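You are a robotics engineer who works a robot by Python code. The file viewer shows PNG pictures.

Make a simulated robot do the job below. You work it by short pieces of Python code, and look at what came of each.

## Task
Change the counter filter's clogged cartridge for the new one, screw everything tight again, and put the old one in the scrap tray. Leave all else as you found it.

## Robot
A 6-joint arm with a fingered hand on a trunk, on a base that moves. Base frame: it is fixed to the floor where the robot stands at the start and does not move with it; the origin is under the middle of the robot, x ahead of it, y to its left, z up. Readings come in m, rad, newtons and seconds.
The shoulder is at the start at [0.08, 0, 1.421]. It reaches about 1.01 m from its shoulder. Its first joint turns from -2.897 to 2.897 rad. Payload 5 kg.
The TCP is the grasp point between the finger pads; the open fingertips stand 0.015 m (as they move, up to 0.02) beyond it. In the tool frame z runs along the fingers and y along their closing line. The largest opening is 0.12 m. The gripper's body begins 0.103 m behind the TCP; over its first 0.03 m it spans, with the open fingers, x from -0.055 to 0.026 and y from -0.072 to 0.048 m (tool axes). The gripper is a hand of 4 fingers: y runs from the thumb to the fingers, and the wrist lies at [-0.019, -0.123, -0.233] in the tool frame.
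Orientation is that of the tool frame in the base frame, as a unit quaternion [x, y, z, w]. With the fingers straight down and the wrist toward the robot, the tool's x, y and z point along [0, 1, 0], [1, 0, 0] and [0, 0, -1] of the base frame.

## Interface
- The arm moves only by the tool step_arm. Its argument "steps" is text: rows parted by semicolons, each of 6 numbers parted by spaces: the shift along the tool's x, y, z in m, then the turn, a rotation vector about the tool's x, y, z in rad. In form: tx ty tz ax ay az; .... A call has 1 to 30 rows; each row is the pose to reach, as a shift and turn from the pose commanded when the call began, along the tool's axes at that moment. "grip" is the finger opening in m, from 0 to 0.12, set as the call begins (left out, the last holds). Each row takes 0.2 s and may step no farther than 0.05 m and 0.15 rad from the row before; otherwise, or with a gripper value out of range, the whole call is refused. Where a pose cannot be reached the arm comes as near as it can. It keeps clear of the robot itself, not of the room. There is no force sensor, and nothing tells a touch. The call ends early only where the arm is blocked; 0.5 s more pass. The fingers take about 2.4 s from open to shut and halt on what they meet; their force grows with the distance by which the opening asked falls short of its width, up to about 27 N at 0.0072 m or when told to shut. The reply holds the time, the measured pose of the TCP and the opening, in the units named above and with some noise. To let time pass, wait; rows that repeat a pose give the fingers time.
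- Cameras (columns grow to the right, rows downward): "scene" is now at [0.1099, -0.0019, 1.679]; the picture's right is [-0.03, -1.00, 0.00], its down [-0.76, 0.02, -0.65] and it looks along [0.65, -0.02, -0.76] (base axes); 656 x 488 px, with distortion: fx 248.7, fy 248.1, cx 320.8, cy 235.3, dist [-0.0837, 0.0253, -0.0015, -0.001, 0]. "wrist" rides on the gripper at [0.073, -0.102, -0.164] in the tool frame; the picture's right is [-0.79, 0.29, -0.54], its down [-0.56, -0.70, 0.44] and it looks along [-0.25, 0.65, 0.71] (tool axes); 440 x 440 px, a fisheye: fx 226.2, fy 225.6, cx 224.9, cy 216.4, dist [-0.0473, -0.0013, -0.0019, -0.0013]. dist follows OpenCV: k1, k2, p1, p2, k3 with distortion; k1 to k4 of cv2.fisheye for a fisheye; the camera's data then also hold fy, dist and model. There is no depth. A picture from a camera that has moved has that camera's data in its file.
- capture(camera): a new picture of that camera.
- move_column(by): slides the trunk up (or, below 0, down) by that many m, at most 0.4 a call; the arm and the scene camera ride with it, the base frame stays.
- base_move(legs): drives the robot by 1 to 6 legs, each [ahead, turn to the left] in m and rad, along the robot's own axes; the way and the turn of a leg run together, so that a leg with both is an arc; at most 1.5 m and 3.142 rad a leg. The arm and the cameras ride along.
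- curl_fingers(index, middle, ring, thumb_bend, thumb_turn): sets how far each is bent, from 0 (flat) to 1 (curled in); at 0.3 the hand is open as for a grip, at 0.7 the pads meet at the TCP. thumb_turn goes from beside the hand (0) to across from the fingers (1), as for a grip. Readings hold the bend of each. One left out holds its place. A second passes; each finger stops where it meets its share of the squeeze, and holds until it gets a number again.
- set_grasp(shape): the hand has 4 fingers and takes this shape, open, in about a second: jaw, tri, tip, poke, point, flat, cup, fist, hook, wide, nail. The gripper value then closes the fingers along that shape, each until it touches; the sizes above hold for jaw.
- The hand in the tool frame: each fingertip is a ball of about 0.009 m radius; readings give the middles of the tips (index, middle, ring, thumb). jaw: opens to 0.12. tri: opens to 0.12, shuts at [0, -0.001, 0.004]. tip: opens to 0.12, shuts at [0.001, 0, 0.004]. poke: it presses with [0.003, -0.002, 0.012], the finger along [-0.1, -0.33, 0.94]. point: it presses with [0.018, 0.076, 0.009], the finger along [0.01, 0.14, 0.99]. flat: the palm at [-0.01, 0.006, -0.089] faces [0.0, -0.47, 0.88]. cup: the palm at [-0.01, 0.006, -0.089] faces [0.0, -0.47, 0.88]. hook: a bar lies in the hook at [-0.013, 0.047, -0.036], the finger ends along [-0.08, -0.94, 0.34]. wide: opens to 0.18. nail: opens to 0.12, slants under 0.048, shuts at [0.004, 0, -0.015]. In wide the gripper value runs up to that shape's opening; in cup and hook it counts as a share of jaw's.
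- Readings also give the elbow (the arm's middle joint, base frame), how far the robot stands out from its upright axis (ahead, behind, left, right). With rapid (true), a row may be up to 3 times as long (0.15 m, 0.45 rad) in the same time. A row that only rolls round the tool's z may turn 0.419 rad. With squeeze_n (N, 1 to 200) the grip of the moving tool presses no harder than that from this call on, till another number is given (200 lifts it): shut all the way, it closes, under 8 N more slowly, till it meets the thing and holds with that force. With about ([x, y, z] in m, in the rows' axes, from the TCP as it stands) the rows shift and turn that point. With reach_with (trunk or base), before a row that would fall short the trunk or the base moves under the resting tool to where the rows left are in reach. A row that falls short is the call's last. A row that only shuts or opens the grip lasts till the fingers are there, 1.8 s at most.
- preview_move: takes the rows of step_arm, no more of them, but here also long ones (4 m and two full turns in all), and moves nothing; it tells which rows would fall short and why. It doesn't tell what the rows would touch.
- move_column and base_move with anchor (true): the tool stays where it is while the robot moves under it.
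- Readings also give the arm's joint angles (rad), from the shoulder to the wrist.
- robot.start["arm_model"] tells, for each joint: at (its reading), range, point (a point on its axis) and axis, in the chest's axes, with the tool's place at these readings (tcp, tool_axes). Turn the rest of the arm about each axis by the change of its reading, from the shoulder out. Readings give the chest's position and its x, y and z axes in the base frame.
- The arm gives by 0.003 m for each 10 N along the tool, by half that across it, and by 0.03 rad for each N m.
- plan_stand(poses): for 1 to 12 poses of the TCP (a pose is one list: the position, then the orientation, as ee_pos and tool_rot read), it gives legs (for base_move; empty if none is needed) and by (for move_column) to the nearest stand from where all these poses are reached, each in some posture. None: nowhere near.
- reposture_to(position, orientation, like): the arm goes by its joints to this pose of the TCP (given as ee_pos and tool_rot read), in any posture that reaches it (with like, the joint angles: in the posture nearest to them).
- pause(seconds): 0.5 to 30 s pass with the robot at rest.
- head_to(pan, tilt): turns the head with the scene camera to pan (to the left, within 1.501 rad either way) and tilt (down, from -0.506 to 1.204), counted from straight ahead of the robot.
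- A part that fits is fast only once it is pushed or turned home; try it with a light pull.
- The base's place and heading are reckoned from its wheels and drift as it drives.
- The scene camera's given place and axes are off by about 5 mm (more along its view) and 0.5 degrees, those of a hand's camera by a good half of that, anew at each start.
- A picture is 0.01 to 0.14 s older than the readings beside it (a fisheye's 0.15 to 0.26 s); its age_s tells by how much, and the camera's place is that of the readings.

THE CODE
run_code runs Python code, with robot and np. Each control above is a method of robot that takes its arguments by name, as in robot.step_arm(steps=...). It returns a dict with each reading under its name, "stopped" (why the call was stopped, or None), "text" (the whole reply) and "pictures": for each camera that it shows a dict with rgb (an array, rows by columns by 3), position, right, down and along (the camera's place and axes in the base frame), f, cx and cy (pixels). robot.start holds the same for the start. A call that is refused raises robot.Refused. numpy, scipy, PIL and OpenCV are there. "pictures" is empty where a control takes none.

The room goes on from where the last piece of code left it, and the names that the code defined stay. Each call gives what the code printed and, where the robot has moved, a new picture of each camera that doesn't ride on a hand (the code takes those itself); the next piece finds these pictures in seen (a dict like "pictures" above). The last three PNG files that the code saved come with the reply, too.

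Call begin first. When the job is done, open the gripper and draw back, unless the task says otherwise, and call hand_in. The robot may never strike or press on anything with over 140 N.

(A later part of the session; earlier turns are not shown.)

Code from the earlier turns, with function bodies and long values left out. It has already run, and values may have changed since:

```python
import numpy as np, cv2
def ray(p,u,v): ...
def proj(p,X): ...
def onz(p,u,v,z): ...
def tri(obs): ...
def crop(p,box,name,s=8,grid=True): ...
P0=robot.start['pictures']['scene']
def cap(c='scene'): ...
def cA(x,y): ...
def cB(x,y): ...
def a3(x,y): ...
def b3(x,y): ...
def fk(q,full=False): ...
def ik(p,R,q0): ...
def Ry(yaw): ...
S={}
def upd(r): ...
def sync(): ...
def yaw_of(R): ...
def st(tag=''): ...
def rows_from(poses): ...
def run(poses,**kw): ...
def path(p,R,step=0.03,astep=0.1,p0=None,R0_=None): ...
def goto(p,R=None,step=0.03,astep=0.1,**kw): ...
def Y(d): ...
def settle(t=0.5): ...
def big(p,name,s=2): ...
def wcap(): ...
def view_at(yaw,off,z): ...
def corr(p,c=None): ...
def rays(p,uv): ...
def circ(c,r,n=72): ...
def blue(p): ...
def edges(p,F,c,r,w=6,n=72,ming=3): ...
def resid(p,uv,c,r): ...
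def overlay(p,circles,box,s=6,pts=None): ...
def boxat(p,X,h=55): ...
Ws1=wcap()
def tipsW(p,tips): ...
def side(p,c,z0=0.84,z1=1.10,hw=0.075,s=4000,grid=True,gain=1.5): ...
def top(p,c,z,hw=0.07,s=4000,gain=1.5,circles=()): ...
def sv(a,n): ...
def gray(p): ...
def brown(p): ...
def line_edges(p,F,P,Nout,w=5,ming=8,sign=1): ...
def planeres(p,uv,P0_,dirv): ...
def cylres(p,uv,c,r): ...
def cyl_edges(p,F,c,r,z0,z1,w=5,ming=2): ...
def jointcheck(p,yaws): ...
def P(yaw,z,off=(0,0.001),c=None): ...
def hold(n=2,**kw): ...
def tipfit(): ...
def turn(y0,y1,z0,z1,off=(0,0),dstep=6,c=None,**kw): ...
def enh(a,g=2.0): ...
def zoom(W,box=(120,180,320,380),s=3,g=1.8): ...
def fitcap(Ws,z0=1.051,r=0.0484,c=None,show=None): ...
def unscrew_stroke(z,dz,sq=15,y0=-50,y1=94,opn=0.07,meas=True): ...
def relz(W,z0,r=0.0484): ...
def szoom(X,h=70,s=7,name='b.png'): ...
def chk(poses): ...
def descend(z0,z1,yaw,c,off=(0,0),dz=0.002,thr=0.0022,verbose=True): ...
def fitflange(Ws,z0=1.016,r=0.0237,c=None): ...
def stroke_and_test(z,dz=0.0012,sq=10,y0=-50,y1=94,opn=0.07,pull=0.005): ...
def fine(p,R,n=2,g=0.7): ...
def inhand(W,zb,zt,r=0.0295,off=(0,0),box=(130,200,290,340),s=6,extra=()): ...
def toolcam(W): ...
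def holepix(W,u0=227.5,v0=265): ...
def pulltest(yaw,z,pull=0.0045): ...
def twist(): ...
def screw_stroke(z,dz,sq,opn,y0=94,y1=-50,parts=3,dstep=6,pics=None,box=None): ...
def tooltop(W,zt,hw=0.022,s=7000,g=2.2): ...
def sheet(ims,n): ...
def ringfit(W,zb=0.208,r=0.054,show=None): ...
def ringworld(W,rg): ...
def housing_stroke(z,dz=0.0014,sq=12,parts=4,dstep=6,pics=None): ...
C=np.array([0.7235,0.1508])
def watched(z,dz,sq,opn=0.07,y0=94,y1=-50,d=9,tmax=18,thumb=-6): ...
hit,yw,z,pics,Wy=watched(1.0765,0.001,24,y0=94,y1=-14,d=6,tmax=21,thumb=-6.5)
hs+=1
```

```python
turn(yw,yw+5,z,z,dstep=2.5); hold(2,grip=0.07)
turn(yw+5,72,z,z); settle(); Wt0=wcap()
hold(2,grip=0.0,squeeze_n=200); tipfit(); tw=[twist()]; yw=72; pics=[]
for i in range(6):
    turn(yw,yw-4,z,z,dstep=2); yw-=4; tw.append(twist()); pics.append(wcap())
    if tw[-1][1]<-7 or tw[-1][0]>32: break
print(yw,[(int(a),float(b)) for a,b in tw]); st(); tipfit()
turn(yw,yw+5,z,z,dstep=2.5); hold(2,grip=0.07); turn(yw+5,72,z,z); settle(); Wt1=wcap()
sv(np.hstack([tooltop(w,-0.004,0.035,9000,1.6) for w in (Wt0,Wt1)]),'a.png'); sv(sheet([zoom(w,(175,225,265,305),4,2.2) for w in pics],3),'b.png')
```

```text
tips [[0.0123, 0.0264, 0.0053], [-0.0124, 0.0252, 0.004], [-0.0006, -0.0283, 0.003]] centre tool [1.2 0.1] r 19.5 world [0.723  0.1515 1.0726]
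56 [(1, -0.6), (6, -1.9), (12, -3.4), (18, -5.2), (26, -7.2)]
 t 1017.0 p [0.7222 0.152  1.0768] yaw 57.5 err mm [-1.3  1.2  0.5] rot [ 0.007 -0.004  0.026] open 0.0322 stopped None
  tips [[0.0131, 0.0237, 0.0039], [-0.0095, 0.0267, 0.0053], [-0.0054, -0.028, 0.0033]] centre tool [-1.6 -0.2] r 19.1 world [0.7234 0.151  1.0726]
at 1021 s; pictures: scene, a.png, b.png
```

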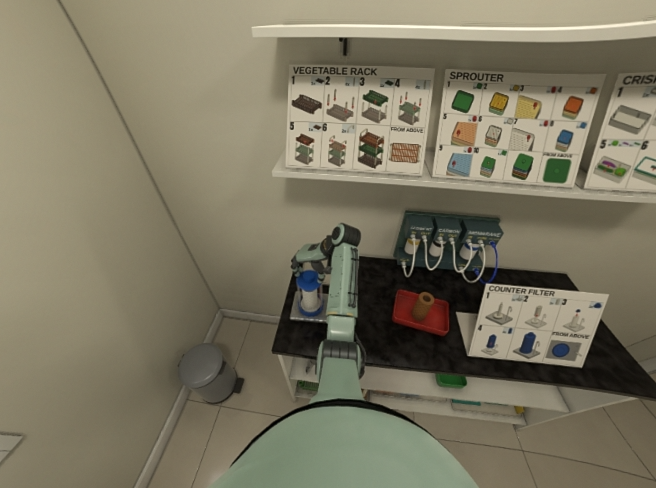

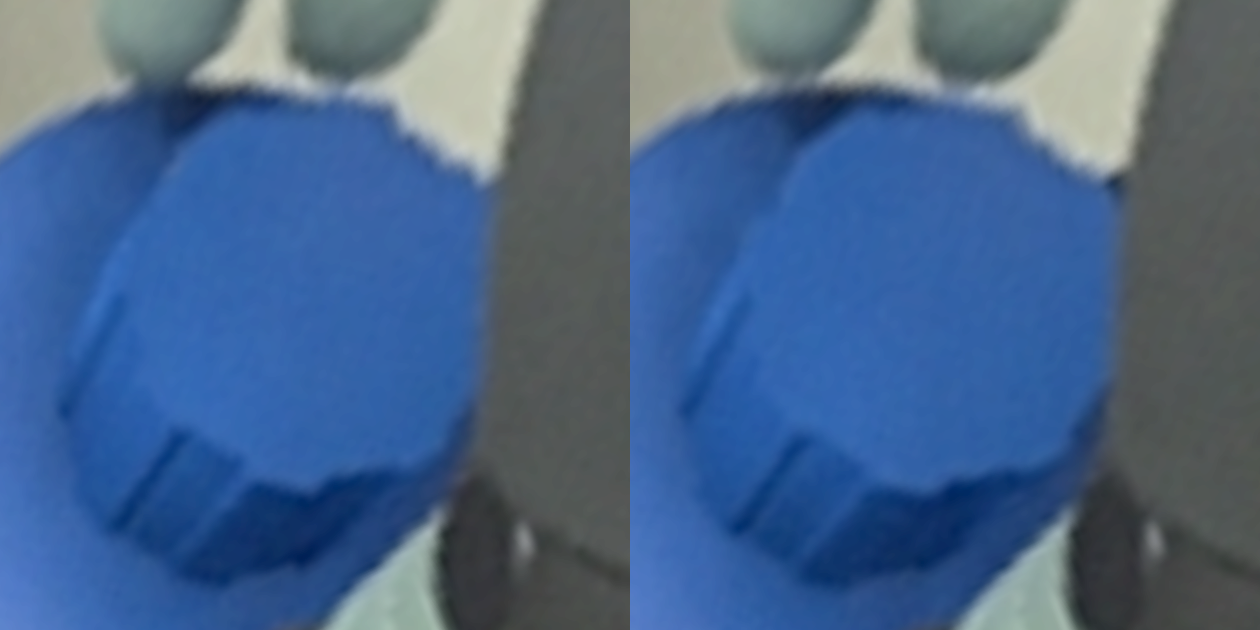

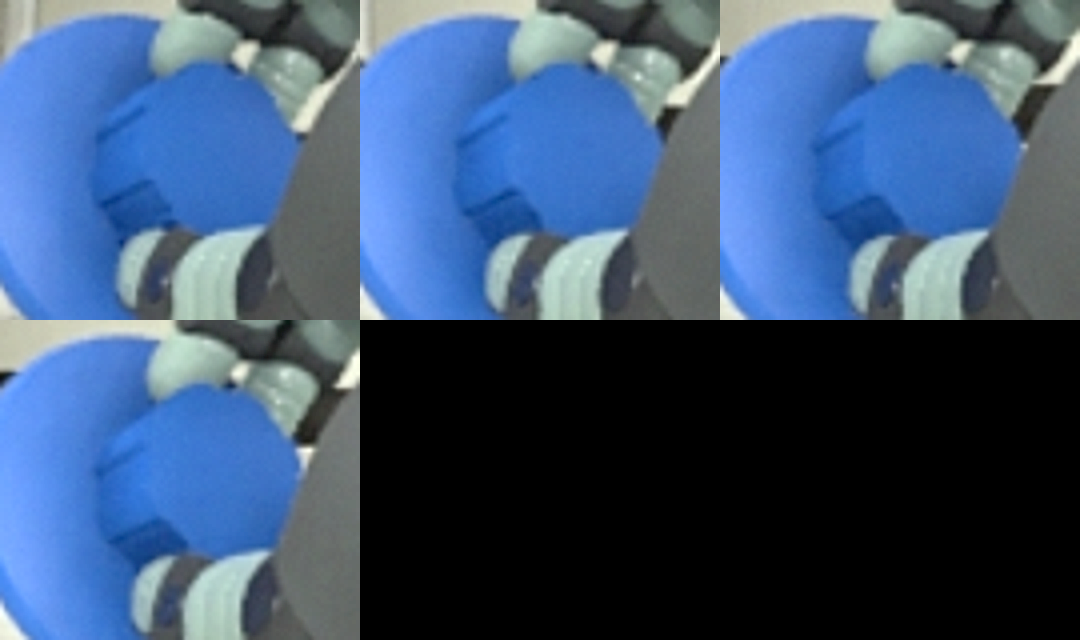

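```python
goto(*P(72,1.135,(0,0)),step=0.012)
turn(72,0,1.135,1.135,dstep=8)
goto([0.555,0.07,1.13],Y(0),step=0.025,grip=0.03)
goto([0.555,0.07,0.96],Y(0),step=0.025); settle(); st(); Wf=wcap()
sv(np.hstack([side(corr(w),C,0.82,1.10,0.075,3500,gain=1.3) for w in (Ws1,Wf)]),'a.png')
goto([0.555,0.07,1.18],Y(0),step=0.025,grip=0.12)
p1=path([0.53,0.50,1.20],Y(10),step=0.03); assert chk(p1); run(p1); settle(); st()
upd(robot.move_column(by=-0.12)); robot.head_to(pan=-0.028,tilt=0.862)
PF=cap()
sv(np.vstack([crop(P0,(230,150,600,320),'b.png',3.5,False),crop(PF,(230,150,600,320),'b.png',3.5,False)]),'b.png')
```

```text
t 1029.2 p [0.5541 0.0704 0.9614] yaw 0.0 err mm [-0.9  0.4  1.4] rot [0.006 0.    0.   ] open 0.0286 stopped None
  ik worst 0.0 max j6 1.981 last [-1.02  0.61  0.    1.72 -0.49 -1.83  0.6 ]
 t 1035.5 p [0.5299 0.5008 1.2017] yaw 10.1 err mm [-0.1  0.8  1.7] rot [0.005 0.003 0.002] open 0.1154 stopped None
at 1039 s; pictures: scene, a.png, b.png
```

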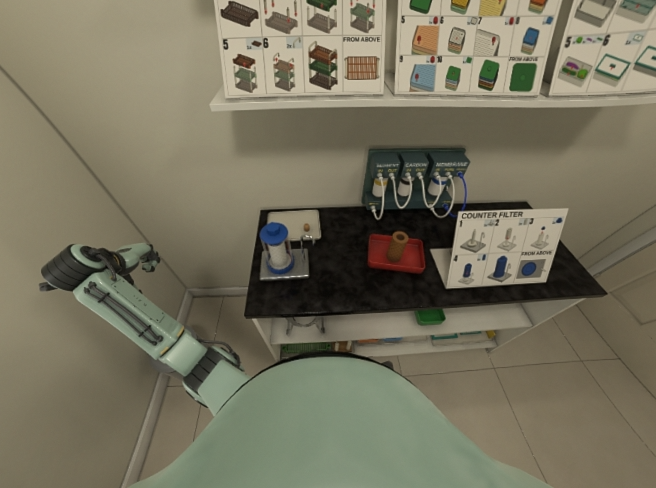

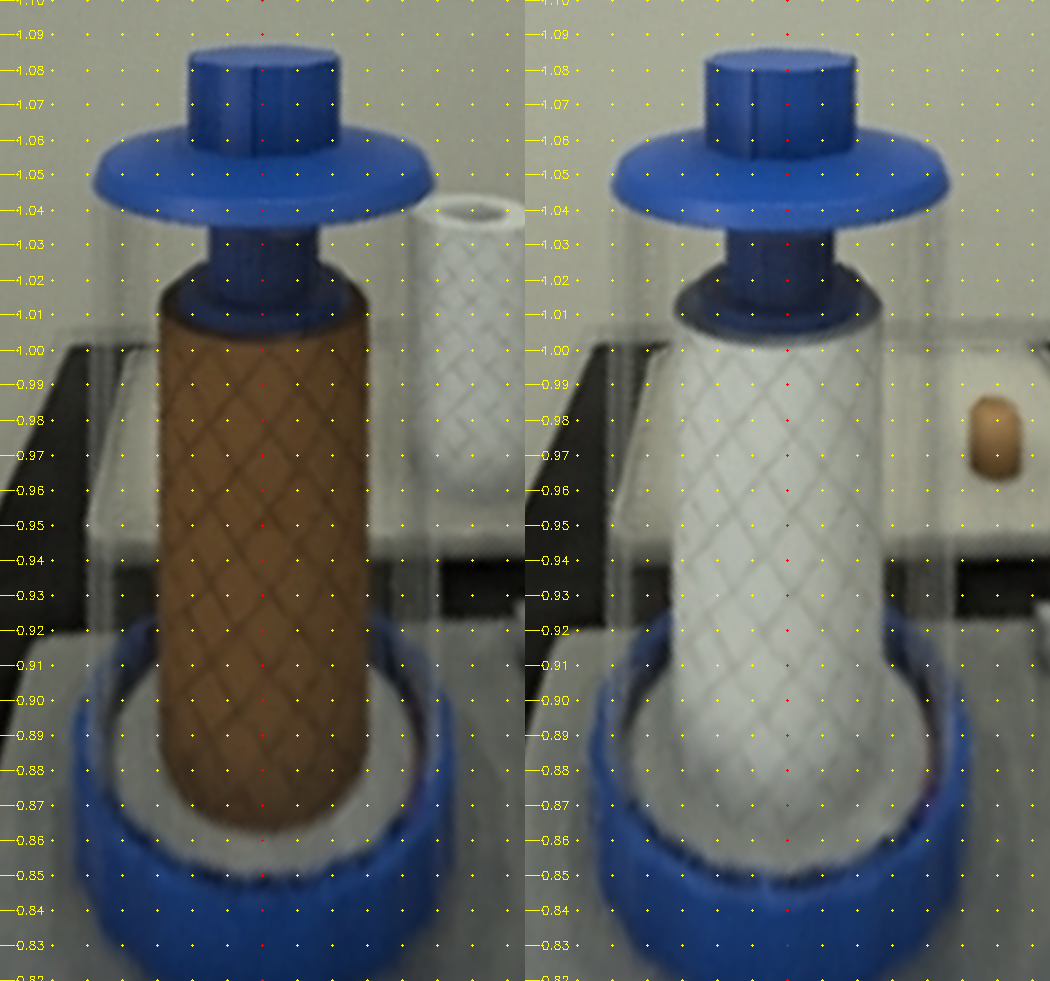

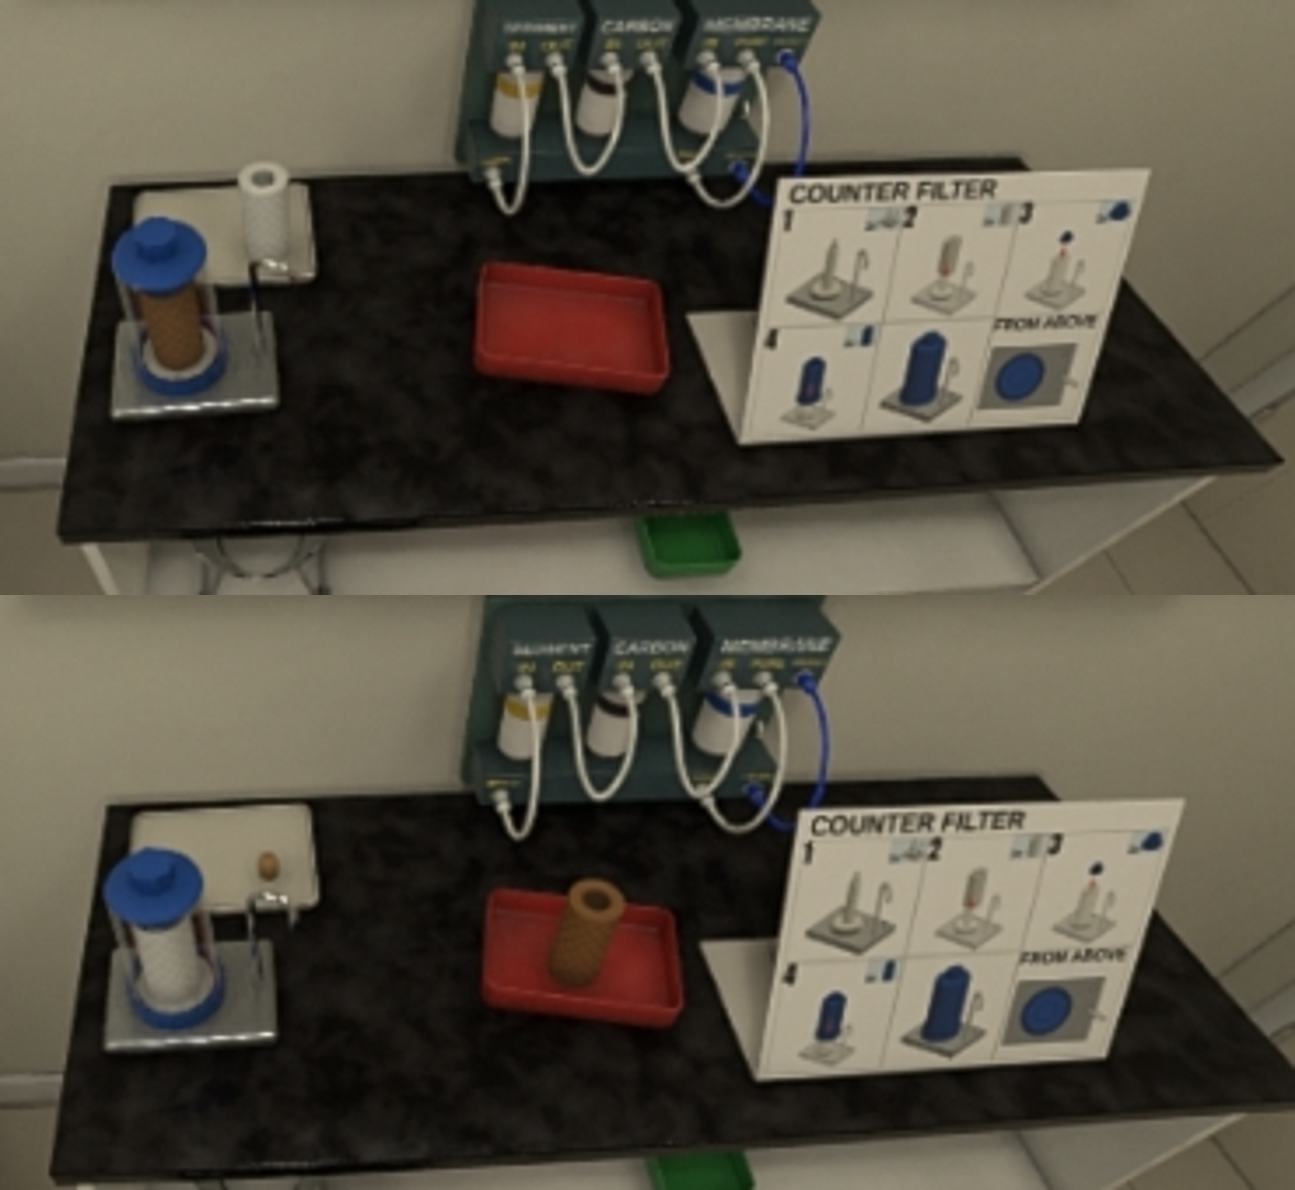

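Request:
hand_in()

```text
Handed in.
```

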